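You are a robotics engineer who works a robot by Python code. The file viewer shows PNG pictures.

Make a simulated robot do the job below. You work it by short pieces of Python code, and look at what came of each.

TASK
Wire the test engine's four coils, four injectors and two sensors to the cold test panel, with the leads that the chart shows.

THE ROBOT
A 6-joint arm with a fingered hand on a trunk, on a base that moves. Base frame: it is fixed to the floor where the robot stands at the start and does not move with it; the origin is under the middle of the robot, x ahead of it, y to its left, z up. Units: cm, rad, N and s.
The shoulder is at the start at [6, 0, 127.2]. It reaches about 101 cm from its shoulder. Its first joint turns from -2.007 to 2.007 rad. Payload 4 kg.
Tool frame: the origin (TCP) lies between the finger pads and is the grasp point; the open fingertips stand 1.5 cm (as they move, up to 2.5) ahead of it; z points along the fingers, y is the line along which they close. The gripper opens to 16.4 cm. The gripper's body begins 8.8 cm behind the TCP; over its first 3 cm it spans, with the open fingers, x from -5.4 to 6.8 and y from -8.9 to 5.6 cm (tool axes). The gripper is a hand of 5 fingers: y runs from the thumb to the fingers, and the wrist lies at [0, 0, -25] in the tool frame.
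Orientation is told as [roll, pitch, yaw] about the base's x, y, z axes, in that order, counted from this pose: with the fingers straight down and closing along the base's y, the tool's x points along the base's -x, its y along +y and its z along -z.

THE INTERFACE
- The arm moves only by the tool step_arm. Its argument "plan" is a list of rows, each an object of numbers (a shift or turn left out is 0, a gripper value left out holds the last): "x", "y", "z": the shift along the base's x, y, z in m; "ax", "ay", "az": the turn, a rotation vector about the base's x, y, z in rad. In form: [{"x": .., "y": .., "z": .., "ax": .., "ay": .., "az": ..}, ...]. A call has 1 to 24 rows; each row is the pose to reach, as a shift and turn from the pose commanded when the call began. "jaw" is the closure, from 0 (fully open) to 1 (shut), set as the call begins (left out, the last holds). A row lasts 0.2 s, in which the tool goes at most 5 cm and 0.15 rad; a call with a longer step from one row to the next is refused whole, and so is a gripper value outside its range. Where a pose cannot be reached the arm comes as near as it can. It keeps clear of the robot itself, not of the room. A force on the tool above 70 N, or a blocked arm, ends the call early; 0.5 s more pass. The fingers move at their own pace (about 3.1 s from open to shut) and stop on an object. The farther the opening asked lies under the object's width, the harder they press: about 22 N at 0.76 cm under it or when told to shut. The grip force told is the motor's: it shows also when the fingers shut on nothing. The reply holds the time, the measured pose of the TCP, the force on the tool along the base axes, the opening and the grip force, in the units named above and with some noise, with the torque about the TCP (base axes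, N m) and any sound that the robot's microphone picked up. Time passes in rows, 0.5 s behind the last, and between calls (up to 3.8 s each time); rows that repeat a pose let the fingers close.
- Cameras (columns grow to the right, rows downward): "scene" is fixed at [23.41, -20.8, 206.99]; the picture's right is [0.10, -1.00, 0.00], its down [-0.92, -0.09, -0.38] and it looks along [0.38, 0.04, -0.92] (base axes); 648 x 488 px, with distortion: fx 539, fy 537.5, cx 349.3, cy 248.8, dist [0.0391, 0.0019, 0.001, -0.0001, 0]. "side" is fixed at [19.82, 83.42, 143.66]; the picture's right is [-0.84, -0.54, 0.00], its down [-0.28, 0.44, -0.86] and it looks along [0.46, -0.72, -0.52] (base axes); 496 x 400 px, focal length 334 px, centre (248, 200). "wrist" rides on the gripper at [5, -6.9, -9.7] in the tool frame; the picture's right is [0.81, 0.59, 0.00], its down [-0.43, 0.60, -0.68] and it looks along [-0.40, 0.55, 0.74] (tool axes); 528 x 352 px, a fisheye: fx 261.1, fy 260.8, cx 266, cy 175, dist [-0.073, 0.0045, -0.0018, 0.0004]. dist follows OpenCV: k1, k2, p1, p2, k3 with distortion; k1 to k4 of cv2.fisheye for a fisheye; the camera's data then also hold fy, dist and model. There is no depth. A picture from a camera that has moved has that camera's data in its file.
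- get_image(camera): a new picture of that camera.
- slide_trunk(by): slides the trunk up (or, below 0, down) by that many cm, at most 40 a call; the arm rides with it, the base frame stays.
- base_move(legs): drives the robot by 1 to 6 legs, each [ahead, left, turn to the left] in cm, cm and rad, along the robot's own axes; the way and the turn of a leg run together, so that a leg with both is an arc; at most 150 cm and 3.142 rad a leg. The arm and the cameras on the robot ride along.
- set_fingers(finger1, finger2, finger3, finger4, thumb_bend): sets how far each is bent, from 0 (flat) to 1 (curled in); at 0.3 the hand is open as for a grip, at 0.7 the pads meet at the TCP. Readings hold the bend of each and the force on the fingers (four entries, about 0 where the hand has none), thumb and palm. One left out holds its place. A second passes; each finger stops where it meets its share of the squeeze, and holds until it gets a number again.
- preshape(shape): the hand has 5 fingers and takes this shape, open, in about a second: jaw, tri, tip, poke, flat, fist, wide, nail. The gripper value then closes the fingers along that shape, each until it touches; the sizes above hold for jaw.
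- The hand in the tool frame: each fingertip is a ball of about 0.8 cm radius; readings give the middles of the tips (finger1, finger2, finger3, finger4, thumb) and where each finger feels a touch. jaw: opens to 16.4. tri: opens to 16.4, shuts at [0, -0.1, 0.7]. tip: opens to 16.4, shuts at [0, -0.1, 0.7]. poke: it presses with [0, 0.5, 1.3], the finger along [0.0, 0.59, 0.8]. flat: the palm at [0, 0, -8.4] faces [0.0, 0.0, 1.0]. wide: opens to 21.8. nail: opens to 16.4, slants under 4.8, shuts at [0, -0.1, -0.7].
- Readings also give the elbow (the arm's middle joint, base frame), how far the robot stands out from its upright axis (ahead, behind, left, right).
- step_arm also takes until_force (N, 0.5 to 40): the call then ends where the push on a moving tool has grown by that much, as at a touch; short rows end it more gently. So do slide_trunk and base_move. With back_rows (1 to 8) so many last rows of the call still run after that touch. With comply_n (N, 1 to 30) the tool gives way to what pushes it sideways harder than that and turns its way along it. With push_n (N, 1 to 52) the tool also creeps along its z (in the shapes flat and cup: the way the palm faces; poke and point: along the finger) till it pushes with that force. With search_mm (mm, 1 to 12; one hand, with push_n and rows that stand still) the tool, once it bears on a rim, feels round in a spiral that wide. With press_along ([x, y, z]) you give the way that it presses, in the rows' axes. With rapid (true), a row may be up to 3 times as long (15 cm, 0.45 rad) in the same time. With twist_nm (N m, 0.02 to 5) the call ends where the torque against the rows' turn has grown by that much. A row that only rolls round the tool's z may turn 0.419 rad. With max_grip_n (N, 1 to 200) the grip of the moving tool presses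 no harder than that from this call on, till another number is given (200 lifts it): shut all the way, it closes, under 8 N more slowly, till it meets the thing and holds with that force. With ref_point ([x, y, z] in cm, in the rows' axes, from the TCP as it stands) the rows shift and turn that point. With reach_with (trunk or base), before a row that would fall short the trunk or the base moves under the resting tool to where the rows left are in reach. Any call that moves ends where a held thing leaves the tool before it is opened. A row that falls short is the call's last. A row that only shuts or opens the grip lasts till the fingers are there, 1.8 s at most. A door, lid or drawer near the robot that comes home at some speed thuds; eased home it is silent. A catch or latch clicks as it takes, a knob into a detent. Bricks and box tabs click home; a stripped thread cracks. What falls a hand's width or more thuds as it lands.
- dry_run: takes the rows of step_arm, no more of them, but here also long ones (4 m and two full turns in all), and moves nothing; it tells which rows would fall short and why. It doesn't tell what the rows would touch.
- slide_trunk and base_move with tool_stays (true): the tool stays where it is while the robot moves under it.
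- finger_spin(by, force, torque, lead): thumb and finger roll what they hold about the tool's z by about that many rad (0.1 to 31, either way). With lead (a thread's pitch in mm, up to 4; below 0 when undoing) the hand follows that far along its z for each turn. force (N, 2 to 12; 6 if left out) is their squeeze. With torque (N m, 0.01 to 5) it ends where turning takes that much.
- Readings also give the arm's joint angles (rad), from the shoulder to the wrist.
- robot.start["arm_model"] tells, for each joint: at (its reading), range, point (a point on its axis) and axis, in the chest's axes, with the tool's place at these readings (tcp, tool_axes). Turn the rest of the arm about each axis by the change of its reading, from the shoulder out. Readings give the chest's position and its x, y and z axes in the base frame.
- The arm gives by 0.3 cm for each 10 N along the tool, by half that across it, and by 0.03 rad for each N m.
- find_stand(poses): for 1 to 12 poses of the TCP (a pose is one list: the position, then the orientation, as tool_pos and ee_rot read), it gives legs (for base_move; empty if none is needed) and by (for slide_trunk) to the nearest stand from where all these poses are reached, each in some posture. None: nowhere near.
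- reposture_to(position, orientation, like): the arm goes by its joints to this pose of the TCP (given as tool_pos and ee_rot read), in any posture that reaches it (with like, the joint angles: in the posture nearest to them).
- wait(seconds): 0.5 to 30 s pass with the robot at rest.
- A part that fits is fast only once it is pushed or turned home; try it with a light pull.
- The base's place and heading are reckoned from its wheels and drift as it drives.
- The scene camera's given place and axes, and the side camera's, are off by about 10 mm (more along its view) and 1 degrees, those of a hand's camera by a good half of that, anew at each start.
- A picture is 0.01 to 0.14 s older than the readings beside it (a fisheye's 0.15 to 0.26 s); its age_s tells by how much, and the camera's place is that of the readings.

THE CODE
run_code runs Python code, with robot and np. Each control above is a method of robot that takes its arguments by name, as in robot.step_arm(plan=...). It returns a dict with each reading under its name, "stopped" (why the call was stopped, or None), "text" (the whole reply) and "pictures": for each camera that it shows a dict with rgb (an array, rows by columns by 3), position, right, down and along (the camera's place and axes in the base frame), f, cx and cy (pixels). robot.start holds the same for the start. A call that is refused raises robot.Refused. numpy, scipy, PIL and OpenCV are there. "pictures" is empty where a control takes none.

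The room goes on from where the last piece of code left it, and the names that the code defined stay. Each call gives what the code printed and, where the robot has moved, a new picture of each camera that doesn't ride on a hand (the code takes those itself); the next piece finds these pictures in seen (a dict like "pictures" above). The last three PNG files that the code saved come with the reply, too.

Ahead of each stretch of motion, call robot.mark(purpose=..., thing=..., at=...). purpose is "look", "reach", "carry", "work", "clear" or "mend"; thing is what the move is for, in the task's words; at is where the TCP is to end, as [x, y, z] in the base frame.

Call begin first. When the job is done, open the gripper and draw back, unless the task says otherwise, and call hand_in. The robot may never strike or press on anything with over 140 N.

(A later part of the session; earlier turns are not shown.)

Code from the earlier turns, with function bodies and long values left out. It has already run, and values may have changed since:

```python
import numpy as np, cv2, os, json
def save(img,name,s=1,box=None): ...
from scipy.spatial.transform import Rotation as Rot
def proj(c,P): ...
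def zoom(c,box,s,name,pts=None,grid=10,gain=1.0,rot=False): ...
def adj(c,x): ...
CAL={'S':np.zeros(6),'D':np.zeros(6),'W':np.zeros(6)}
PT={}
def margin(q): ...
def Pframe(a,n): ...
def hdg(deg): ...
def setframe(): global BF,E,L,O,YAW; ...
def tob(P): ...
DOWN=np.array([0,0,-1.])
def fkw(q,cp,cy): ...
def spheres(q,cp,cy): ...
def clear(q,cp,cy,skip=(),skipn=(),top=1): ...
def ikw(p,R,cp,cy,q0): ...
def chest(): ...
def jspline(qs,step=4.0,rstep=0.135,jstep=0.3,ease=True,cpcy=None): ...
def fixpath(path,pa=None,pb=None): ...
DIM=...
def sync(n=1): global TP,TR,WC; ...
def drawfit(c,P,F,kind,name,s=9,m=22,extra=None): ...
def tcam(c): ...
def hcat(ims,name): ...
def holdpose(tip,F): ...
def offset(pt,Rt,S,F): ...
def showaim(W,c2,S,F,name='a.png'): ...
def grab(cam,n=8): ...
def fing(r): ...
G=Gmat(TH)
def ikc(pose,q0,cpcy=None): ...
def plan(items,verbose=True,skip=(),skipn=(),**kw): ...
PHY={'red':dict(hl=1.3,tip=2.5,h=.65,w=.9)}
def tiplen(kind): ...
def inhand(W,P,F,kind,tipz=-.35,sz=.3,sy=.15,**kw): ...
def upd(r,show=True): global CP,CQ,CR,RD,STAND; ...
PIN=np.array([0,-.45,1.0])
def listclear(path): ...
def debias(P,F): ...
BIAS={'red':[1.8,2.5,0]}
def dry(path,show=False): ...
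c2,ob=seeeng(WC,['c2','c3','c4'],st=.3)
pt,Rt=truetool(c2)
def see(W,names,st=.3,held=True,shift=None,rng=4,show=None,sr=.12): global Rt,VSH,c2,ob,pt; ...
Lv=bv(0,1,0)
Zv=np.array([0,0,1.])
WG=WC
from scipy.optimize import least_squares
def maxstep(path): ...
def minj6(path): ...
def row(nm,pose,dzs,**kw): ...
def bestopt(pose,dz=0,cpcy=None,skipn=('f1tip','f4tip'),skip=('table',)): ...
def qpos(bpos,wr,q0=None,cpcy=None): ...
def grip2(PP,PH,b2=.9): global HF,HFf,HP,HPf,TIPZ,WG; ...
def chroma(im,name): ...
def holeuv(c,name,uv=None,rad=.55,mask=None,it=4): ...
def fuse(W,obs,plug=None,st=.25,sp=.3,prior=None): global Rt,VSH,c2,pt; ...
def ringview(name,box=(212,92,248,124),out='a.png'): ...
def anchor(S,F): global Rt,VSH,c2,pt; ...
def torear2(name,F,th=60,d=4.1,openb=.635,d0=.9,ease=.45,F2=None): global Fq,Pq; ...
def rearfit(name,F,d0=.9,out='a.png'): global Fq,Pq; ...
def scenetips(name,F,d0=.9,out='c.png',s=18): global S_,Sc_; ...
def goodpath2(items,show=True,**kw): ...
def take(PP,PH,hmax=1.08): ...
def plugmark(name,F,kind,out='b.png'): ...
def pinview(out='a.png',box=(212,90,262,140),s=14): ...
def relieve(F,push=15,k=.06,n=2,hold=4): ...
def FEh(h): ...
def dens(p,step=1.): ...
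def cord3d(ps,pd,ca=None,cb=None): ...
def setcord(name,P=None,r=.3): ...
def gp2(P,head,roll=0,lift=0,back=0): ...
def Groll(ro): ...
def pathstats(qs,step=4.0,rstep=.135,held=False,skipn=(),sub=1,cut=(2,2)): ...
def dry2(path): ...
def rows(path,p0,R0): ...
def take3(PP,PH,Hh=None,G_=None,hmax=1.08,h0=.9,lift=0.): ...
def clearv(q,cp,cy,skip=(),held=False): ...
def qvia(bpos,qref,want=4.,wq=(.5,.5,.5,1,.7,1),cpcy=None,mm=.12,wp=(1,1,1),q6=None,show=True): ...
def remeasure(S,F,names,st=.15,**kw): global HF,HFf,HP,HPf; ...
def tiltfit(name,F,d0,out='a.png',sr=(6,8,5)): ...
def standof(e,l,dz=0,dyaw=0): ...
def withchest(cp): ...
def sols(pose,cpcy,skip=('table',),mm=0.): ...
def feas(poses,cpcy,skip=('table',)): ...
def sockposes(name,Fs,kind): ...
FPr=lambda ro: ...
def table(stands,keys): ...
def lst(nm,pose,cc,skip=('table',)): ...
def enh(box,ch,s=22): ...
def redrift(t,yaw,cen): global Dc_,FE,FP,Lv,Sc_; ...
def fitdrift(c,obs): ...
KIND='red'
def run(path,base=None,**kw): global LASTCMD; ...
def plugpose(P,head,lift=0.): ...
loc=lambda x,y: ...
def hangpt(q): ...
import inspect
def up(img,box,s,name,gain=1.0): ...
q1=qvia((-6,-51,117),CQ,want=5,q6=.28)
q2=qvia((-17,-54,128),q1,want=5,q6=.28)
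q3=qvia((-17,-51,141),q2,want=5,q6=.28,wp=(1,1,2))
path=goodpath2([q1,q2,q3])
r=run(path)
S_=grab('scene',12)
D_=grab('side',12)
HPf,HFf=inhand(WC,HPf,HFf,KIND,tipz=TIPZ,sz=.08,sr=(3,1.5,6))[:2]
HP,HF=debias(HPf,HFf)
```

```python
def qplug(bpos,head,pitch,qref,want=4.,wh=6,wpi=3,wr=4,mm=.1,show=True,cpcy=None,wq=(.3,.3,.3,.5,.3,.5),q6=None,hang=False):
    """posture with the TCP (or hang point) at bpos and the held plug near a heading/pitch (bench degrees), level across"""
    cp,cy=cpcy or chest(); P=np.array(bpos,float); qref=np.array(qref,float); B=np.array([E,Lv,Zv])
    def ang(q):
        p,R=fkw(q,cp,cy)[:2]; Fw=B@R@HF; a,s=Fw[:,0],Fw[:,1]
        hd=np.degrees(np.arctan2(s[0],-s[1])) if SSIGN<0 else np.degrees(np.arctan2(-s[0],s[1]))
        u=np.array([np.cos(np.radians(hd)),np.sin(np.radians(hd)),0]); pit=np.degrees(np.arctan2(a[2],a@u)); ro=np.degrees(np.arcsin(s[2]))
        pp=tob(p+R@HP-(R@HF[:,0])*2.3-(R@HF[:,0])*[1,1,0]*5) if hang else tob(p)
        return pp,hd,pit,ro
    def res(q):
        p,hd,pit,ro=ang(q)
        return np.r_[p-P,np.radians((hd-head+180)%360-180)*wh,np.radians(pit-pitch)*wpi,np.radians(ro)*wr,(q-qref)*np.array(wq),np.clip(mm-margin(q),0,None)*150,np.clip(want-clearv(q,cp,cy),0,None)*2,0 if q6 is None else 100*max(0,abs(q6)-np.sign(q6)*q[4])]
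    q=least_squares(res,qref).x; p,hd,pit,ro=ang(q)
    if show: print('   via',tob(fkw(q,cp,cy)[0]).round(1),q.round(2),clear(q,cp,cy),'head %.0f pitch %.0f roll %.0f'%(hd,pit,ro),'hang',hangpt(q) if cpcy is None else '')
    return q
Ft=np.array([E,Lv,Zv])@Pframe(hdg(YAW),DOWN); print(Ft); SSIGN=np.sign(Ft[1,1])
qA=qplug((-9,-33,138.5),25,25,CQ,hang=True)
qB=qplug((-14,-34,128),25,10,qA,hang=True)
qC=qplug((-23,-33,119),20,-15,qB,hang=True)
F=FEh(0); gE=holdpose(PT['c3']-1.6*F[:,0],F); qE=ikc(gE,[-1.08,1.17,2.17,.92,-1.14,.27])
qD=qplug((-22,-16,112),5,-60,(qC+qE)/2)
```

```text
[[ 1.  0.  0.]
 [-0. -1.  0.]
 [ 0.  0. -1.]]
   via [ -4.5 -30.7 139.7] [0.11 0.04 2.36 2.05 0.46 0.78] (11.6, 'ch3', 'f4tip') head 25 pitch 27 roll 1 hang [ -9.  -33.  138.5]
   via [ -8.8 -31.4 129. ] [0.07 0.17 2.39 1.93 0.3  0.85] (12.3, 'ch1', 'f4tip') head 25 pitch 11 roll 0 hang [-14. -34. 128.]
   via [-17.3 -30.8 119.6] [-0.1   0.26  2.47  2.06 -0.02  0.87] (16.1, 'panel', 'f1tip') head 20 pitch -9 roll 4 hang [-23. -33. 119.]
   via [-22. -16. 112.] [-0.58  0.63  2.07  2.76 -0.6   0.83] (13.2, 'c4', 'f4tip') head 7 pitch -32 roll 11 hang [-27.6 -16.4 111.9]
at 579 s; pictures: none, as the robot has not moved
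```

```python
def pl_list(path,every=2):
    cp,cy=chest(); q=CQ; B=np.array([E,Lv,Zv])
    for i,(p,R) in enumerate(path):
        q,e=ikw(p,R,cp,cy,q)
        if i%every==0 or i==len(path)-1:
            Fw=B@R@HF; a,s=Fw[:,0],Fw[:,1]; hd=np.degrees(np.arctan2(s[0],-s[1])); u=np.array([np.cos(np.radians(hd)),np.sin(np.radians(hd)),0])
            print(i,tob(p).round(0),q.round(2),'h %.0f p %.0f r %.0f'%(hd,np.degrees(np.arctan2(a[2],a@u)),np.degrees(np.arcsin(s[2]))),clear(q,cp,cy,top=2))
qA=qplug((-9,-33,138.5),30,25,CQ,hang=True,wq=(.3,.3,.3,1.5,.3,.3))
qB=qplug((-14,-34,128),25,10,np.r_[qA[:3],1.6,qA[4:]],hang=True,wq=(.3,.3,.3,1.5,.3,.3))
qC=qplug((-23,-32,118),15,-20,[-.2,.4,2.4,1.4,-.2,1.1],hang=True,wq=(.3,.3,.3,1.5,.3,.3))
qD=qplug((-23,-12,108),3,-70,(qC*.3+qE*.7),wq=(.3,.3,.3,1.5,.3,.3))
qE0=ikc(holdpose(PT['c3']-4*F[:,0],F),qE)
path=goodpath2([qA,qB,qC,qD,qE0,qE])
if path: pl_list(path)
```

```text
via [ -4.6 -30.3 139.7] [0.14 0.06 2.3  1.74 0.5  1.02] (11.6, 'ch3', 'f1tip') head 30 pitch 25 roll -0 hang [ -9.  -33.  138.5]
   via [ -8.7 -31.4 129. ] [0.07 0.17 2.36 1.63 0.27 1.16] (12.2, 'ch1', 'f4tip') head 25 pitch 8 roll -1 hang [-14. -34. 128.]
   via [-17.1 -30.3 118.6] [-0.1   0.3   2.45  1.42 -0.    1.61] (15.8, 'panel', 'f1tip') head 15 pitch -9 roll 0 hang [-23. -32. 118.]
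   via [-23.1 -12.  108. ] [-0.32  0.9   1.8   0.52  0.93  2.9 ] (8.9, 'c4', 'f1tip') head 3 pitch -56 roll -23 hang [-26.9 -14.3 108.4]
rows 49 margin 0.10 dq 0.38 q end [-1.08  1.17  2.17  0.92 -1.14  0.27] min clear [(-0.2, 'c3', 'f4tip', 39), (-0.1, 'c3', 'f4tip', 40)] end (3.4, 'c3', 'f4tip', 48)
   way [[-15, -50, 141], [-5, -33, 141], [-10, -32, 126], [-17, -22, 114], [-21, -13, 109], [-28, -6, 102], [-28, -3, 98], [-27, -2, 97], [-25, -3, 99], [-24, -4, 103]] min|j6| 0.008 dry True
0 [-15. -50. 141.] [0.85 0.17 2.42 1.69 1.24 0.08] h 36 p 39 r 29 [(6.2, 'wall', 'wrist'), (17.0, 'chest', 'wrist')]
2 [-10. -44. 142.] [0.62 0.12 2.37 1.72 1.04 0.37] h 39 p 36 r 19 [(11.4, 'wall', 'wrist'), (22.0, 'chest', 'wrist')]
4 [ -6. -37. 142.] [0.39 0.08 2.33 1.73 0.83 0.67] h 39 p 33 r 9 [(16.9, 'ch3', 'f4tip'), (18.4, 'wall', 'wrist')]
6 [ -4. -30. 140.] [0.15 0.06 2.3  1.74 0.54 0.99] h 32 p 26 r 0 [(11.7, 'ch3', 'f1tip'), (14.3, 'ch2', 'f4tip')]
8 [ -6. -31. 133.] [0.09 0.12 2.32 1.68 0.35 1.1 ] h 26 p 15 r -1 [(11.1, 'ch2', 'f4tip'), (12.7, 'ch3', 'f4tip')]
10 [-10. -32. 126.] [0.04 0.2  2.37 1.59 0.2  1.22] h 23 p 4 r -0 [(12.0, 'ch1', 'f4tip'), (13.6, 'ch2', 'f4tip')]
12 [-15. -31. 120.] [-0.06  0.26  2.43  1.42  0.03  1.54] h 17 p -6 r 1 [(14.8, 'panel', 'f4tip'), (15.8, 'ch1', 'f4tip')]
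14 [-17. -26. 116.] [-0.15  0.4   2.38  1.23  0.09  1.91] h 14 p -12 r -7 [(15.1, 'ch1', 'cam'), (15.3, 'panel', 'f1tip')]
16 [-17. -19. 113.] [-0.19  0.56  2.22  1.    0.33  2.25] h 12 p -19 r -19 [(10.0, 'ch1', 'cam'), (10.8, 'panel', 'cam')]
18 [-19. -15. 111.] [-0.23  0.7   2.03  0.78  0.59  2.55] h 8 p -32 r -26 [(7.8, 'panel', 'cam'), (8.8, 'ch1', 'cam')]
20 [-21. -13. 109.] [-0.27  0.84  1.86  0.59  0.84  2.82] h 3 p -48 r -26 [(8.0, 'panel', 'cam'), (9.4, 'ch1', 'cam')]
22 [-25. -10. 106.] [-0.39  0.93  1.81  0.53  0.88  2.83] h 11 p -54 r -24 [(7.4, 'c4', 'f1tip'), (7.6, 'c3', 'f1tip')]
24 [-27.  -7. 103.] [-0.48  0.96  1.85  0.56  0.73  2.62] h 27 p -44 r -26 [(3.9, 'c3', 'f1tip'), (6.5, 'engine', 'f1tip')]
26 [-28.  -6. 101.] [-0.56  0.97  1.88  0.6   0.57  2.4 ] h 44 p -35 r -23 [(1.8, 'c3', 'f1tip'), (4.4, 'blue1~20', 'cam')]
28 [-28.  -4.  99.] [-0.63  0.97  1.92  0.63  0.42  2.18] h 59 p -29 r -18 [(0.4, 'c3', 'f1tip'), (3.0, 'engine', 'f1tip')]
30 [-28.  -3.  98.] [-0.69  0.98  1.95  0.66  0.26  1.96] h 73 p -25 r -11 [(-0.0, 'c3', 'f1tip'), (2.2, 'engine', 'f1tip')]
32 [-27.  -3.  97.] [-0.74  0.98  1.99  0.69  0.1   1.74] h 86 p -24 r -2 [(0.9, 'c3', 'f1tip'), (1.8, 'engine', 'f4tip')]
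34 [-27.  -3.  97.] [-0.8   0.98  2.02  0.74 -0.06  1.51] h 99 p -26 r 6 [(1.2, 'engine', 'f4tip'), (1.5, 'c3', 'f3dip')]
36 [-26.  -2.  97.] [-0.85  0.99  2.05  0.77 -0.21  1.3 ] h 112 p -32 r 13 [(1.1, 'engine', 'f4tip'), (1.3, 'c3', 'f4tip')]
38 [-26.  -3.  98.] [-0.9   0.99  2.09  0.8  -0.37  1.09] h 126 p -40 r 18 [(0.3, 'c3', 'f4tip'), (1.5, 'engine', 'f4tip')]
40 [-25.  -3.  99.] [-0.95  1.    2.12  0.83 -0.53  0.88] h 141 p -50 r 20 [(-0.1, 'c3', 'f4tip'), (2.4, 'engine', 'f4tip')]
42 [-24.  -3. 101.] [-0.99  1.01  2.15  0.86 -0.69  0.68] h 156 p -63 r 18 [(1.3, 'c3', 'f4tip'), (3.1, 'Pc2', 'f1dip')]
44 [-24.  -4. 102.] [-1.03  1.02  2.18  0.89 -0.86  0.48] h 168 p -75 r 12 [(3.2, 'c3', 'f4tip'), (3.7, 'Pc2', 'f1dip')]
46 [-24.  -5. 104.] [-1.07  1.05  2.21  0.92 -1.04  0.3 ] h 177 p -86 r 4 [(5.1, 'Pc2', 'f1dip'), (5.3, 'c3', 'f4tip')]
48 [-24.  -6. 102.] [-1.08  1.17  2.17  0.92 -1.14  0.27] h 180 p -90 r 0 [(3.4, 'c3', 'f4tip'), (5.9, 'Pc2', 'f1dip')]
at 583 s; pictures: scene, side
```

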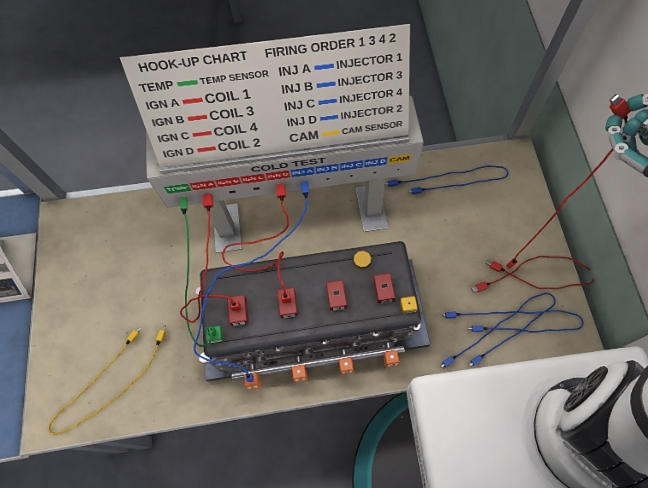

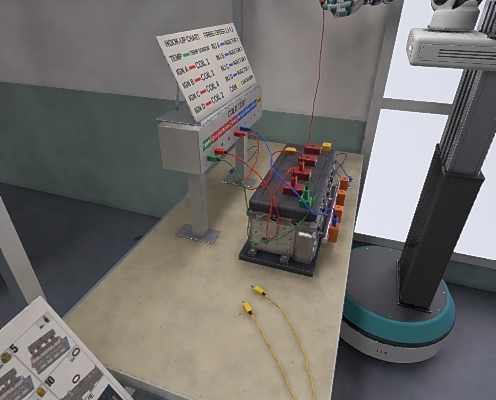

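```python
W_=(.3,.3,.3,1.5,.3,.3)
qA=qplug((-9,-33,138.5),35,25,CQ,hang=True,wq=W_)
qB=qplug((-14,-34,129),35,10,np.r_[qA[:3],1.6,qA[4:]],hang=True,wq=W_)
qC=qplug((-24,-32,119),55,-5,[-.1,.35,2.4,1.3,.1,1.1],hang=True,wq=W_,wh=3,wr=1,wpi=1)
qD=qplug((-23,-13,110),125,-45,(qC*.35+qE*.65),wq=(.3,.3,.3,1.5,1,1),wh=2,wr=1,wpi=1)
path=goodpath2([qA,qB,qC,qD,qE0,qE])
if path: pl_list(path)
```

```text
via [ -4.9 -29.9 139.7] [0.17 0.08 2.3  1.7  0.59 0.98] (11.5, 'ch3', 'f1tip') head 35 pitch 26 roll 0 hang [ -9.  -33.  138.5]
   via [ -9.3 -30.6 130. ] [0.12 0.16 2.36 1.58 0.42 1.03] (12.5, 'ch2', 'f1tip') head 35 pitch 11 roll 0 hang [-14. -34. 129.]
   via [-20.5 -26.9 119.7] [0.06 0.28 2.47 1.26 0.43 1.02] (17.8, 'panel', 'f1tip') head 55 pitch -3 roll -4 hang [-24. -32. 119.]
   via [-23. -13. 110.] [-0.73  0.61  2.37  1.1  -0.39  0.61] (10.9, 'c4', 'f4tip') head 127 pitch -48 roll 17 hang [-21.1 -17.3 110.3]
rows 43 margin 0.10 dq 0.14 q end [-1.08  1.17  2.17  0.92 -1.14  0.27] min clear [(3.4, 'c3', 'f4tip', 42), (4.8, 'c3', 'f4tip', 41)] end (3.4, 'c3', 'f4tip', 42)
   way [[-16, -50, 141], [-8, -40, 142], [-5, -30, 140], [-10, -30, 129], [-19, -28, 121], [-23, -23, 115], [-23, -19, 112], [-23, -15, 111], [-23, -12, 109], [-22, -9, 109], [-24, -6, 106]] min|j6| 0.030 dry True
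0 [-16. -50. 141.] [0.87 0.18 2.42 1.68 1.26 0.06] h 36 p 39 r 29 [(5.9, 'wall', 'wrist'), (16.7, 'chest', 'wrist')]
2 [-12. -46. 142.] [0.69 0.14 2.38 1.69 1.12 0.29] h 40 p 38 r 21 [(9.3, 'wall', 'wrist'), (20.5, 'chest', 'wrist')]
4 [ -8. -40. 142.] [0.52 0.11 2.34 1.69 0.98 0.52] h 41 p 36 r 13 [(13.9, 'wall', 'wrist'), (20.6, 'ch3', 'f4tip')]
6 [ -6. -35. 142.] [0.35 0.09 2.31 1.7  0.83 0.75] h 40 p 33 r 6 [(15.7, 'ch3', 'f4tip'), (17.9, 'ch2', 'f4tip')]
8 [ -5. -30. 140.] [0.17 0.08 2.29 1.7  0.59 0.98] h 35 p 26 r 0 [(11.5, 'ch3', 'f1tip'), (14.1, 'ch2', 'f1tip')]
10 [ -7. -31. 134.] [0.14 0.12 2.32 1.64 0.46 1.02] h 33 p 17 r 0 [(11.9, 'ch2', 'f4tip'), (12.8, 'ch3', 'f1tip')]
12 [-10. -30. 129.] [0.12 0.17 2.36 1.56 0.41 1.03] h 36 p 10 r 0 [(12.7, 'ch2', 'f1tip'), (12.9, 'ch1', 'f1tip')]
14 [-14. -29. 125.] [0.1  0.21 2.41 1.44 0.42 1.03] h 43 p 4 r -1 [(13.6, 'ch1', 'f1tip'), (14.4, 'panel', 'f1tip')]
16 [-19. -28. 121.] [0.08 0.26 2.45 1.3  0.42 1.03] h 51 p -2 r -3 [(16.4, 'panel', 'f1tip'), (17.2, 'ch1', 'f1dip')]
18 [-22. -25. 118.] [-0.01  0.33  2.46  1.22  0.39  1.  ] h 61 p -7 r -4 [(17.6, 'ch1', 'cam'), (18.0, 'ch2', 'cam')]
20 [-23. -23. 115.] [-0.13  0.38  2.45  1.18  0.28  0.94] h 71 p -12 r 0 [(17.4, 'c4', 'f4tip'), (17.6, 'cam', 'f4tip')]
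22 [-23. -21. 114.] [-0.26  0.42  2.44  1.16  0.16  0.89] h 81 p -18 r 5 [(15.2, 'c4', 'f4tip'), (15.6, 'cam', 'f4tip')]
24 [-23. -19. 112.] [-0.39  0.46  2.42  1.12  0.03  0.85] h 92 p -24 r 9 [(13.7, 'c4', 'f4tip'), (14.2, 'cam', 'f4tip')]
26 [-23. -17. 111.] [-0.51  0.5   2.41  1.14 -0.1   0.74] h 103 p -31 r 13 [(12.6, 'c4', 'f4tip'), (13.3, 'cam', 'f4tip')]
28 [-23. -15. 111.] [-0.62  0.55  2.39  1.12 -0.24  0.68] h 114 p -39 r 16 [(11.8, 'c4', 'f4tip'), (12.9, 'cam', 'f4tip')]
30 [-23. -13. 110.] [-0.72  0.61  2.37  1.1  -0.37  0.62] h 126 p -47 r 17 [(11.0, 'c4', 'f4tip'), (12.4, 'c3', 'f4tip')]
32 [-23. -12. 109.] [-0.8   0.67  2.36  1.07 -0.51  0.55] h 137 p -56 r 17 [(10.4, 'c4', 'f4tip'), (11.3, 'c3', 'f4tip')]
34 [-23. -10. 109.] [-0.88  0.73  2.34  1.04 -0.65  0.47] h 149 p -65 r 15 [(10.5, 'c4', 'f4tip'), (10.7, 'c3', 'f4tip')]
36 [-22.  -9. 109.] [-0.95  0.8   2.33  1.01 -0.8   0.4 ] h 159 p -74 r 13 [(9.9, 'blue1~19', 'f1tip'), (10.2, 'blue1~20', 'f1tip')]
38 [-23.  -7. 109.] [-1.02  0.88  2.3   0.98 -0.94  0.32] h 169 p -82 r 8 [(9.0, 'Pc2', 'f1dip'), (9.2, 'blue1~19', 'f1tip')]
40 [-24.  -6. 106.] [-1.08  1.02  2.25  0.94 -1.1   0.26] h 178 p -89 r 2 [(6.5, 'Pc2', 'f1dip'), (7.7, 'c3', 'f4tip')]
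42 [-24.  -6. 102.] [-1.08  1.17  2.17  0.92 -1.14  0.27] h 180 p -90 r 0 [(3.4, 'c3', 'f4tip'), (5.9, 'Pc2', 'f1dip')]
at 587 s; pictures: scene, side
```

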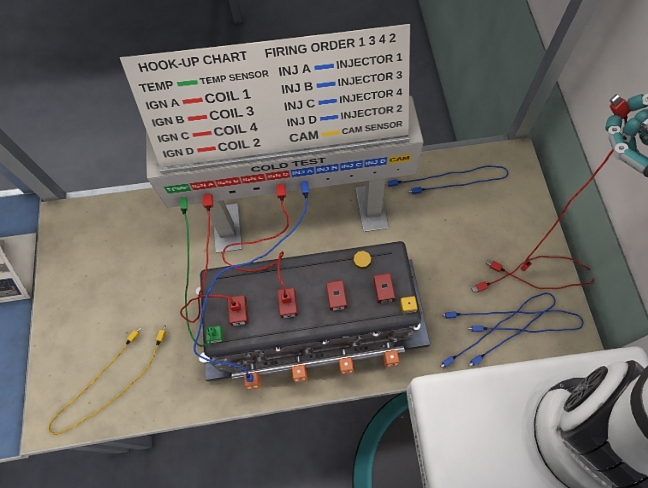

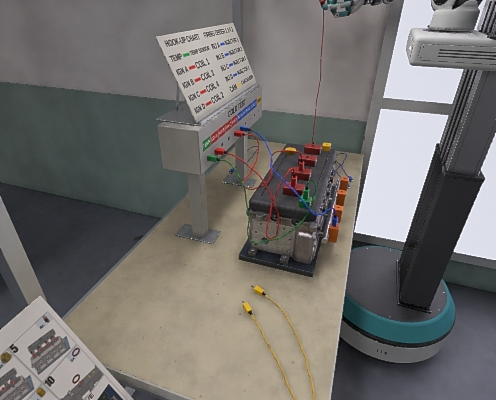

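```python
qA=qplug((-9,-36,138.5),35,25,CQ,hang=True,wq=W_)
qB=qplug((-14,-37,129),35,10,np.r_[qA[:3],1.6,qA[4:]],hang=True,wq=W_)
qC=qplug((-24,-35,118),50,-5,[-.1,.35,2.4,1.3,.1,1.1],hang=True,wq=W_,wh=3,wr=1,wpi=1)
path=plan([qA,qB,qC],step=3.,rstep=.11); ok=dry(path); print(ok,minj6(path))
if ok:
    robot.mark(purpose='carry',thing='red lead to coil 3',at=gE[0].round(1).tolist())
    r=run(path); fing(r)
    S_=grab('scene',8); D_=grab('side',4); Sc_=adj(S_,CAL['S']); Dc_=adj(D_,CAL['D'])
    zoom(S_,(380,170,600,330),5,'a.png',gain=1.3)
```

```text
via [ -4.9 -33.  139.7] [0.25 0.09 2.29 1.67 0.65 0.96] (13.1, 'ch3', 'f4tip') head 35 pitch 27 roll 0 hang [ -9.  -36.  138.5]
   via [ -9.3 -33.6 130. ] [0.21 0.17 2.35 1.55 0.47 0.99] (14.1, 'ch2', 'f4tip') head 35 pitch 12 roll 1 hang [-14. -37. 129.]
   via [-20.1 -30.2 118.7] [0.11 0.3  2.47 1.28 0.37 1.01] (17.6, 'panel', 'f1tip') head 50 pitch -6 roll -3 hang [-24. -35. 118.]
rows 18 margin 0.10 dq 0.13 q end [0.11 0.3  2.47 1.28 0.37 1.01] min clear [(5.8, 'wall', 'wrist', 0), (7.3, 'wall', 'wrist', 1)] end (17.6, 'panel', 'f1tip', 17)
   way [[-16, -50, 141], [-12, -46, 141], [-9, -41, 142], [-6, -35, 141], [-5, -33, 138], [-8, -34, 133], [-11, -33, 128], [-15, -32, 123], [-19, -31, 119]]
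True 0.36601550749491685
t=595.1 q [0.11 0.29 2.47 1.29 0.36 1.  ] stop:  ['touch: [[0.98, -0.21, 0.49], -, -, [-0.84, -0.15, 0.47], -]']
   err [0.17 0.1  0.02] [-0.16 -0.26 -0.23] bench [-19.94 -30.17 118.72]
   bend 0.68 0.68 f1 [ 1.48 -0.1   0.84] f4 [-1.5  -0.27  0.87] forces [7.9, 0.1, 0.0, 7.9, 0.0, 0.1] F bench [-0.9 -0.7  0.1]
at 595 s; pictures: scene, side, a.png
```

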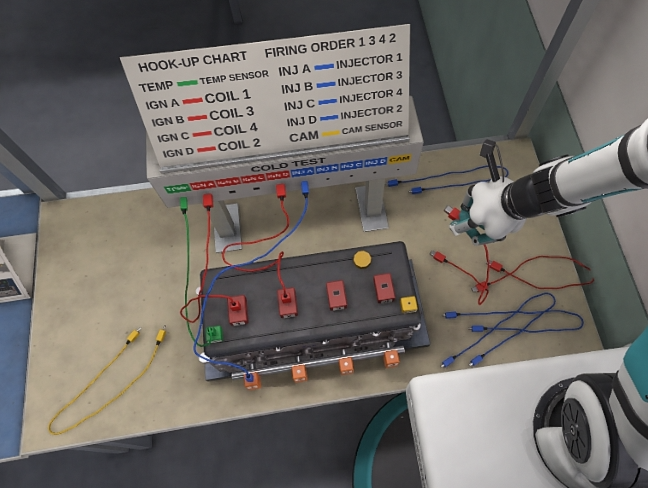

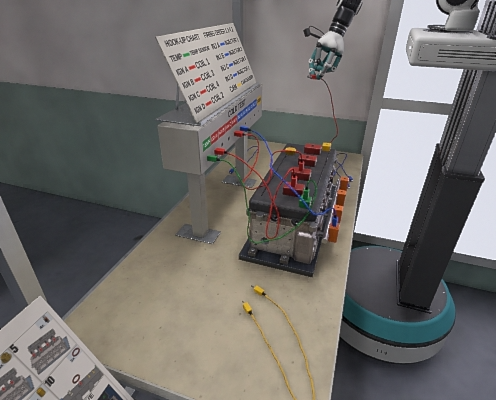

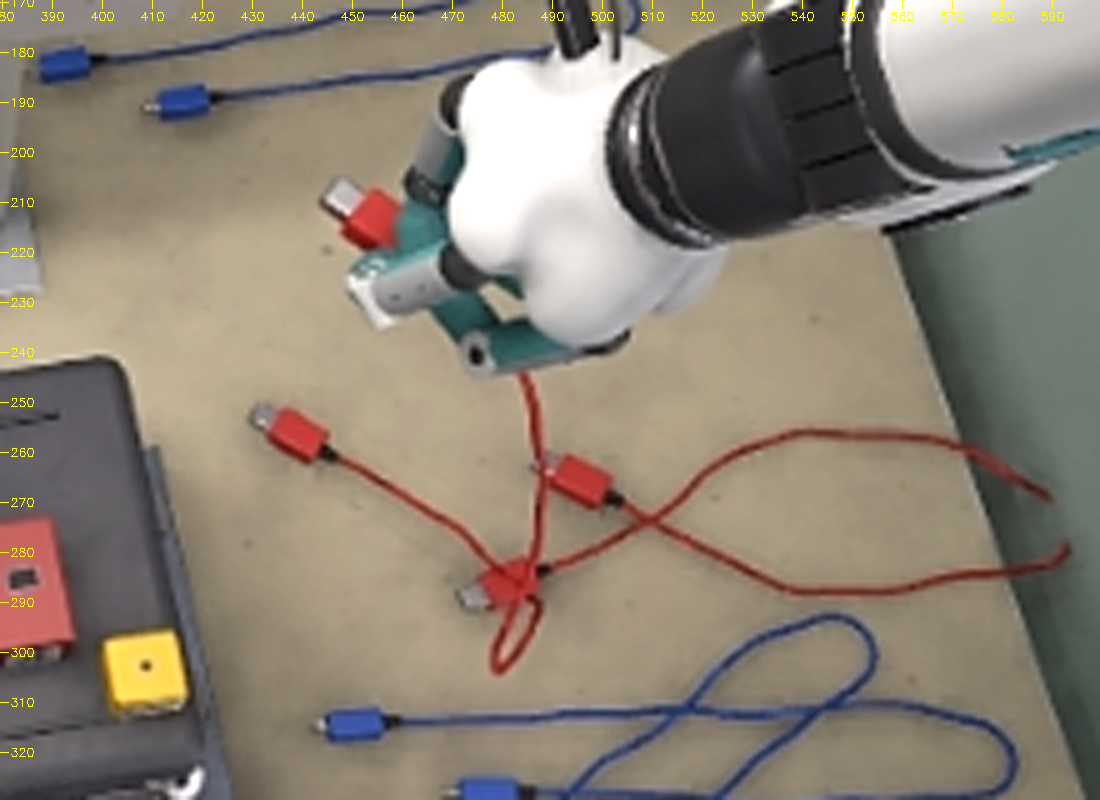

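```python
sync(8); HPf,HFf=inhand(WC,HPf,HFf,KIND,tipz=TIPZ,sz=.08,sr=(3,1.5,6))[:2]; HP,HF=debias(HPf,HFf); drawfit(tcam(WC),HPf,HFf,KIND,'b.png',8)
F=FEh(0); S=PT['c3']; gE=holdpose(S-1.6*F[:,0],F); qE=ikc(gE,qE); qE0=ikc(holdpose(S-4*F[:,0],F),qE)
qD=qplug((-23,-13,110),125,-45,(CQ*.35+qE*.65),wq=(.3,.3,.3,1.5,1,1),wh=2,wr=1,wpi=1)
path=goodpath2([qD,qE0,qE])
if path and minj6(path)>.025:
    r=run(path); fing(r); sync(10)
    S_=grab('scene',8); Sc_=adj(S_,CAL['S']); save(WC['rgb'],'a.png',2); zoom(S_,(300,200,520,340),5,'c.png',gain=1.3)
```

```text
in hand: shift [ 0.25  0.1  -0.18] roll,pitch,yaw [-2.1 11.  -2.6] sd [0.02, 0.02, 0.05, 1.09, 0.95, 0.56] cost 42 co [0.13, 0.4] tips [[-0.73, 1.34, 0.17], [-0.42, -1.63, 0.03]]
   via [-23. -13. 110.] [-0.8   0.65  2.36  1.21 -0.52  0.58] (10.8, 'c4', 'f4tip') head 128 pitch -45 roll 21 hang [-21.  -17.6 110.4]
rows 22 margin 0.10 dq 0.13 q end [-1.15  1.28  2.08  1.06 -1.3   0.26] min clear [(3.4, 'c3', 'f4tip', 21), (5.2, 'c3', 'f4tip', 20)] end (3.4, 'c3', 'f4tip', 21)
   way [[-20, -29, 118], [-21, -25, 117], [-22, -21, 115], [-22, -18, 113], [-23, -16, 112], [-23, -14, 110], [-23, -12, 110], [-22, -11, 110], [-22, -9, 110], [-23, -7, 109], [-24, -6, 104]] min|j6| 0.029 dry True
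t=600.2 q [-1.17  1.28  2.09  1.07 -1.3   0.26] stop:  ['touch: [[1.06, -0.19, 0.54], -, -, [-0.93, -0.23, 0.5], -]']
   err [-0.22 -0.08 -0.07] [-0.15 -0.34 -0.02] bench [-24.13  -6.1  101.77]
   bend 0.68 0.68 f1 [ 1.48 -0.1   0.84] f4 [-1.5  -0.27  0.87] forces [8.0, 0.1, 0.0, 8.0, 0.0, 0.0] F bench [-0.2  0.1  0.2]
at 600 s; pictures: scene, side, b.png, a.png, c.png
```

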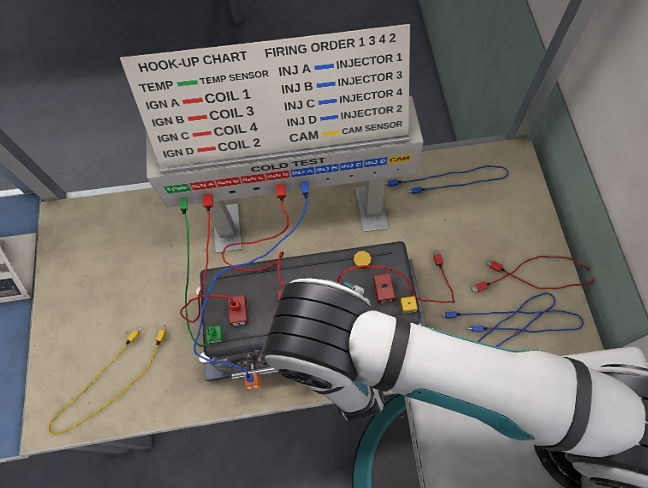

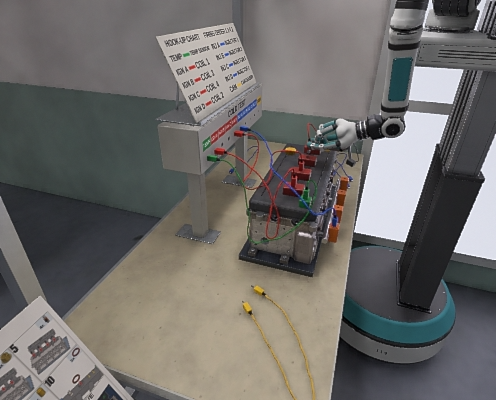

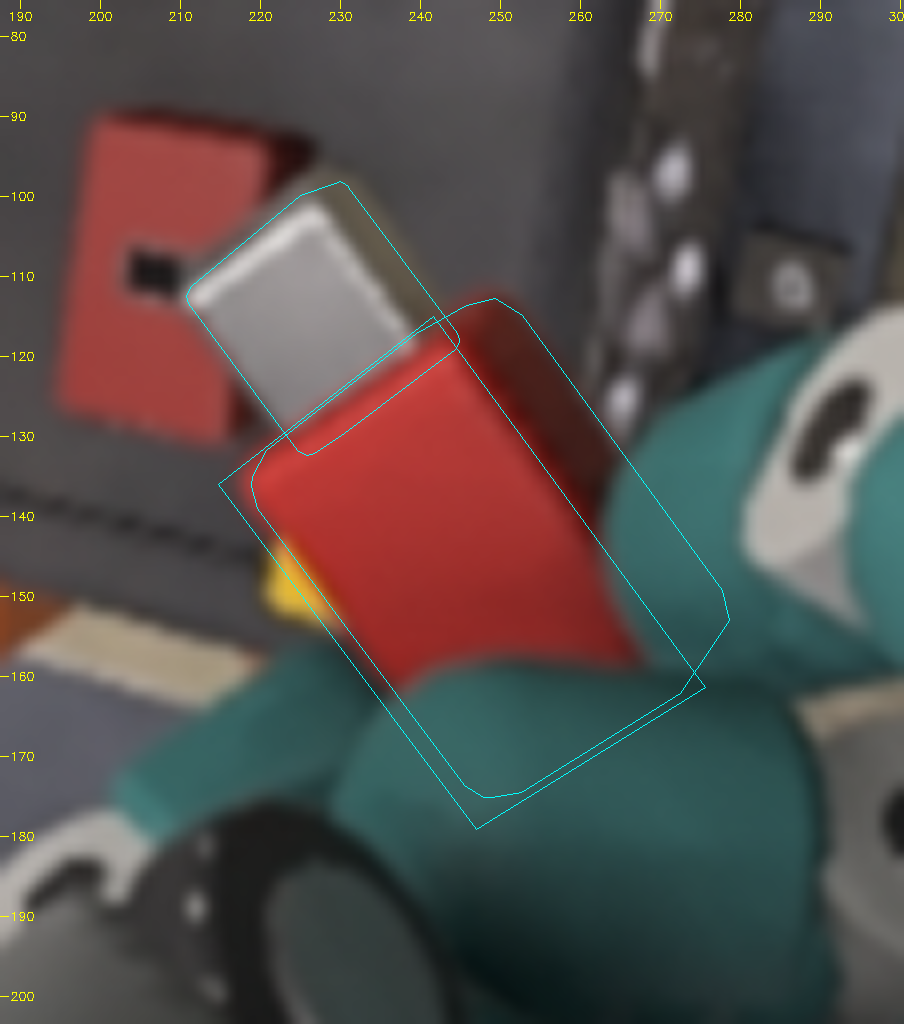

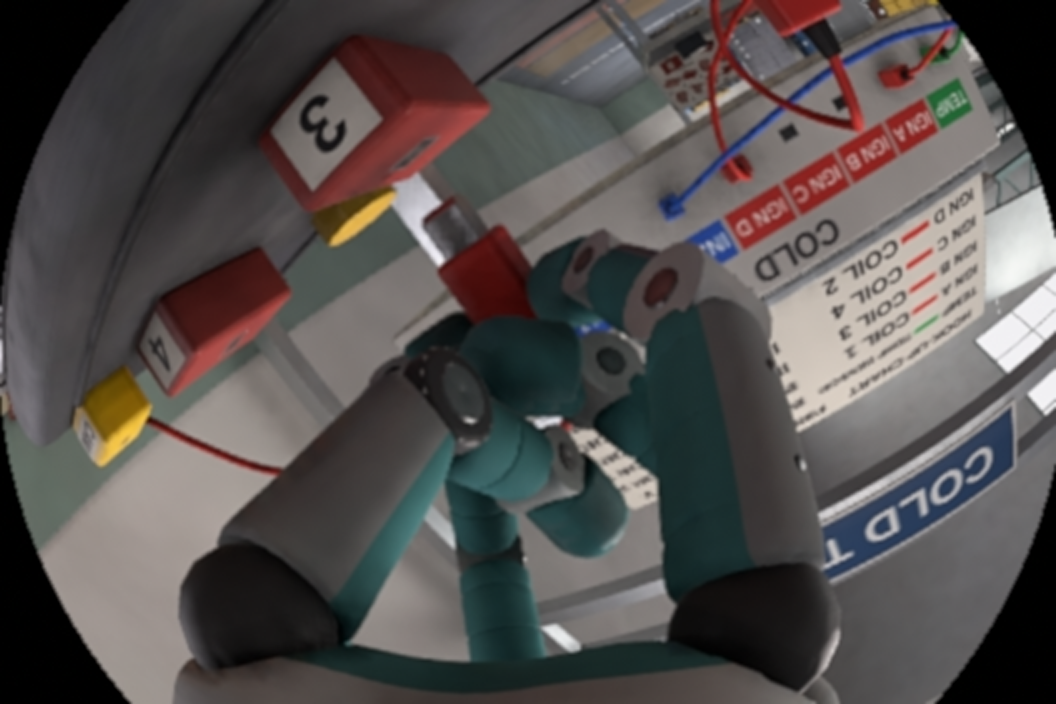

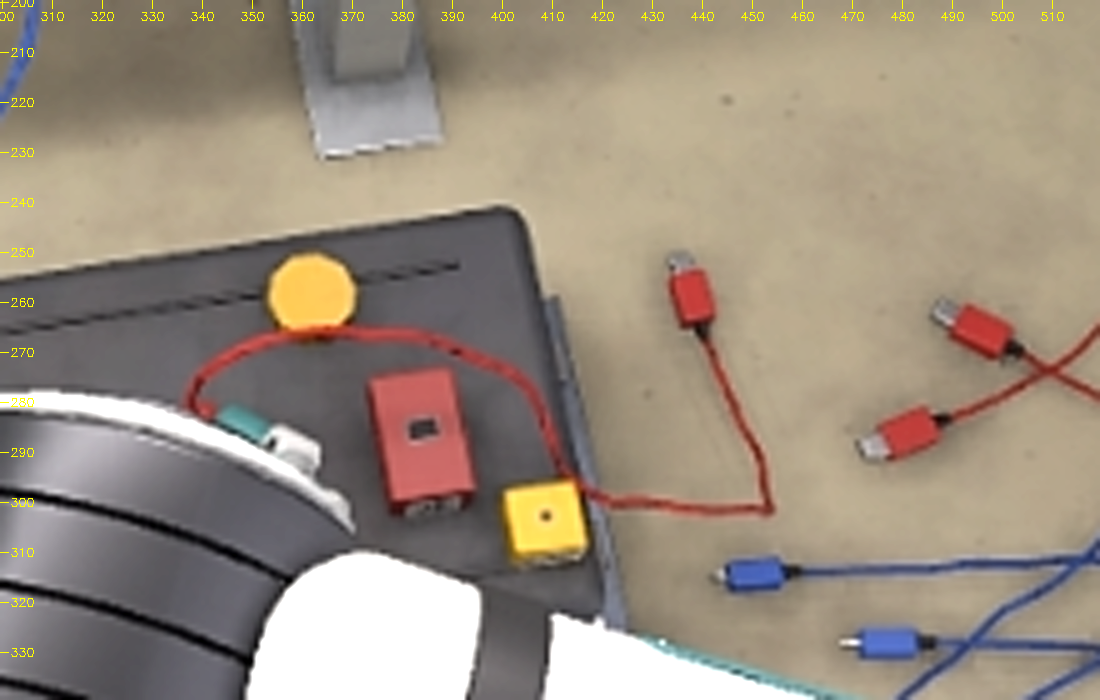

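```python
print(BIAS, DIM['red'], PHY['red'])
sync(20)
a=zoom(WG,(195,85,295,185),8,None,grid=10); b=zoom(WC,(195,85,295,185),8,None,grid=10,gain=1.4); hcat([a,b],'b.png')
for p0 in (-6,0,6):
    F0=G@Rot.from_euler('y',p0,degrees=True).as_matrix()@Rot.from_euler('z',-3,degrees=True).as_matrix()
    P_,F_=inhand(WC,PIN+G@[.3,.05,0],F0,KIND,tipz=TIPZ,sz=.1,sr=(3,4,6))[:2]
drawfit(tcam(WC),P_,F_,KIND,'a.png',8); print(TIPZ)
```

```text
{'red': [1.8, 2.5, 0], 'redS': [1.8068338783620128, -0.843337057865766, 0]} {'b': [2.789742918374244, 1.8888743936333423, 1.4753239163724619], 't': [1.18, 1.17, 0.68], 'rb': np.float64(0.2762955678696943), 'rt': 0.08, 'co': [-0.4, 0.2]} {'hl': 1.3, 'tip': 2.65, 'h': 0.65, 'w': 0.9}
in hand: shift [ 0.36  0.09 -0.13] roll,pitch,yaw [ 0.4 13.9 -1.4] sd [0.02, 0.02, 0.05, 1.51, 1.33, 0.7] cost 44 co [-0.07, -0.08] tips [[-0.8, 1.38, 0.01], [-0.56, -1.6, 0.0]]
in hand: shift [ 0.37  0.08 -0.14] roll,pitch,yaw [ 1.5 14.7 -1.3] sd [0.02, 0.02, 0.05, 1.4, 1.44, 0.73] cost 43 co [0.07, -0.08] tips [[-0.8, 1.38, -0.03], [-0.58, -1.59, 0.02]]
in hand: shift [ 0.38  0.08 -0.13] roll,pitch,yaw [ 1.9 16.5 -0.5] sd [0.01, 0.02, 0.05, 1.26, 0.95, 0.48] cost 39 co [-0.27, -0.1] tips [[-0.79, 1.4, -0.07], [-0.61, -1.58, 0.0]]
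-0.14432588898742438
at 600 s; pictures: b.png, a.png
```

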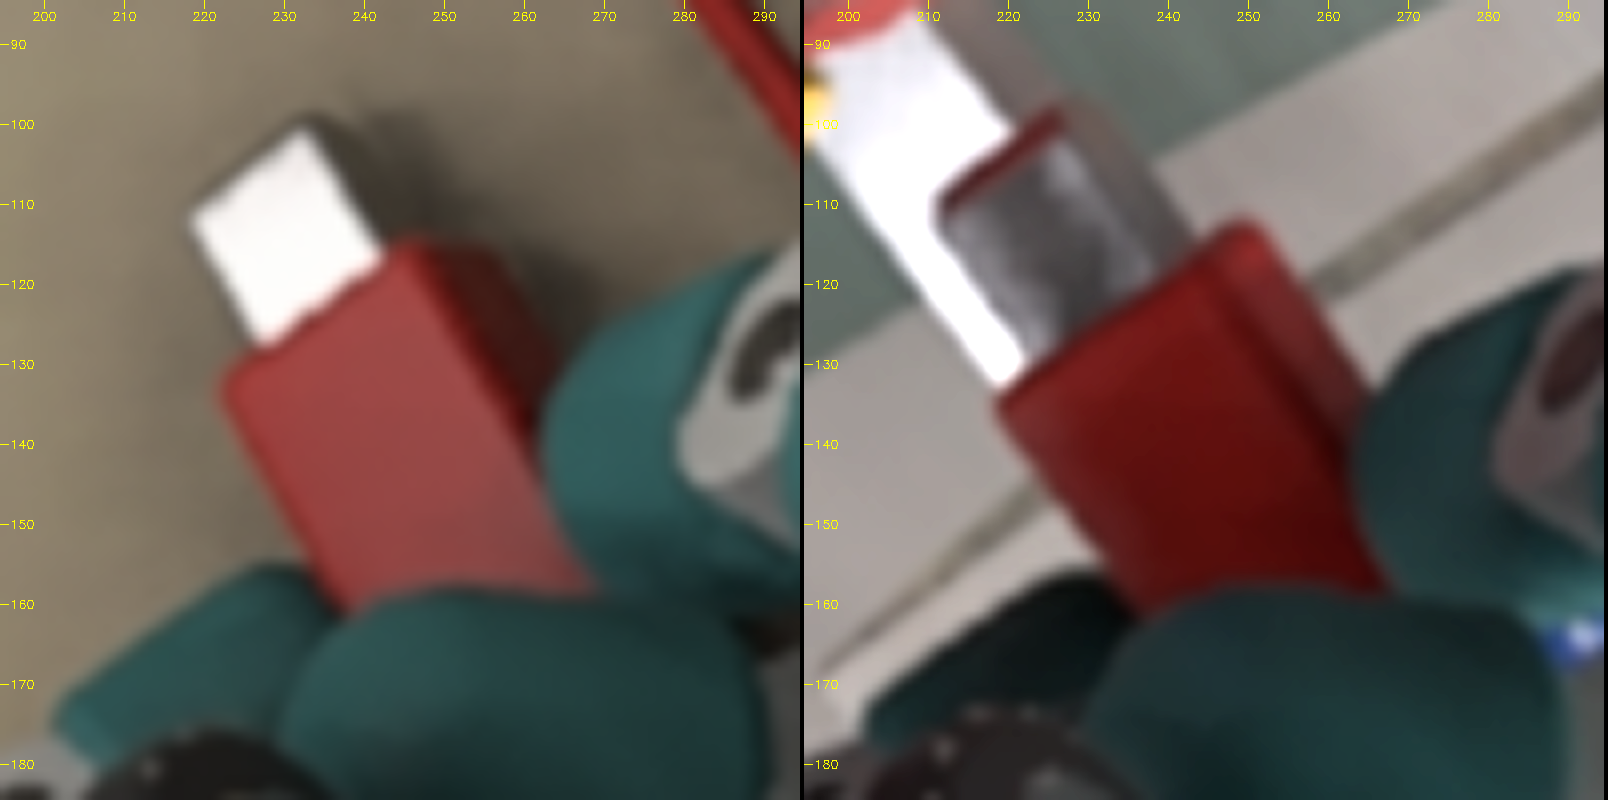

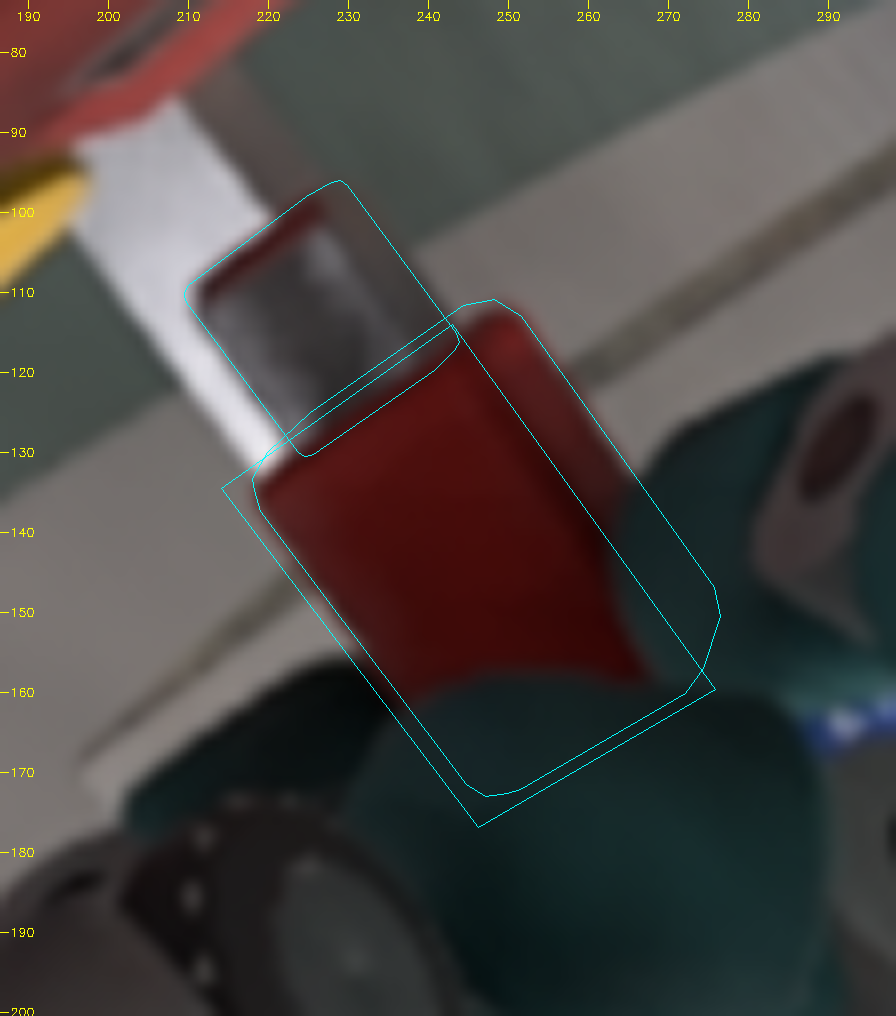

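```python
HPf,HFf=inhand(WC,P_,F_,KIND,tipz=TIPZ,sz=.1,sr=(3,4,6))[:2]; HP,HF=debias(HPf,HFf)
see(WC,['c3'],st=.4,shift=[0,0,0],rng=6,show='c.png'); o,a=offset(pt,Rt,S,F); showaim(WC,c2,S,F)
D_=grab('side',32); Dc_=adj(D_,CAL['D'])
tipw=pt+Rt@(HP+HF[:,0]*tiplen(KIND)); u=proj(Dc_,np.array([tipw,pt+Rt@HP,S]))
zoom(D_,(int(u[0,0])-18,int(u[0,1])-22,int(u[0,0])+22,int(u[0,1])+16),22,'b.png',pts=u,gain=1.3)
g=holdpose(S-.45*F[:,0],F); q=ikc(g,CQ); print(q,clear(q,*chest(),top=5)); g=holdpose(S+1.*F[:,0],F); q=ikc(g,CQ); print(q,clear(q,*chest(),top=5))
```

```text
in hand: shift [ 0.38  0.09 -0.15] roll,pitch,yaw [ 2.6 16.9 -0.3] sd [0.01, 0.02, 0.06, 1.25, 1.0, 0.44] cost 38 co [-0.25, -0.12] tips [[-0.78, 1.39, -0.08], [-0.62, -1.59, 0.03]]
view shift (bench) [-0.05 -0.21  0.15] rot [0.01 0.   0.  ] sd [0.1  0.15 0.36] res {'c3': [-0.0, 0.0]}
   total view shift [-0.05 -0.21  0.15]
tip from socket (along,side,down) [-1.57 -0.13 -0.47] angles [4.2 5.7 2.6]
   !! ik 3.4373611621774105e-05 [-1.16  1.39  2.03  1.03 -1.44  0.24]
[-1.16  1.39  2.03  1.03 -1.44  0.24] [(2.2, 'c3', 'thpip'), (3.9, 'engine', 'cam'), (4.7, 'c4', 'f4pip'), (5.5, 'c2', 'f1pip'), (5.7, 'elugs', 'cam')]
   !! ik 7.130389124133292e-05 [-1.16  1.43  1.99  1.02 -1.44  0.24]
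[-1.16  1.43  1.99  1.02 -1.44  0.24] [(1.0, 'c3', 'f1tip'), (2.8, 'engine', 'thpip'), (3.8, 'c4', 'f4pip'), (4.7, 'c2', 'f1pip'), (4.8, 'elugs', 'cam')]
at 600 s; pictures: c.png, a.png, b.png
```

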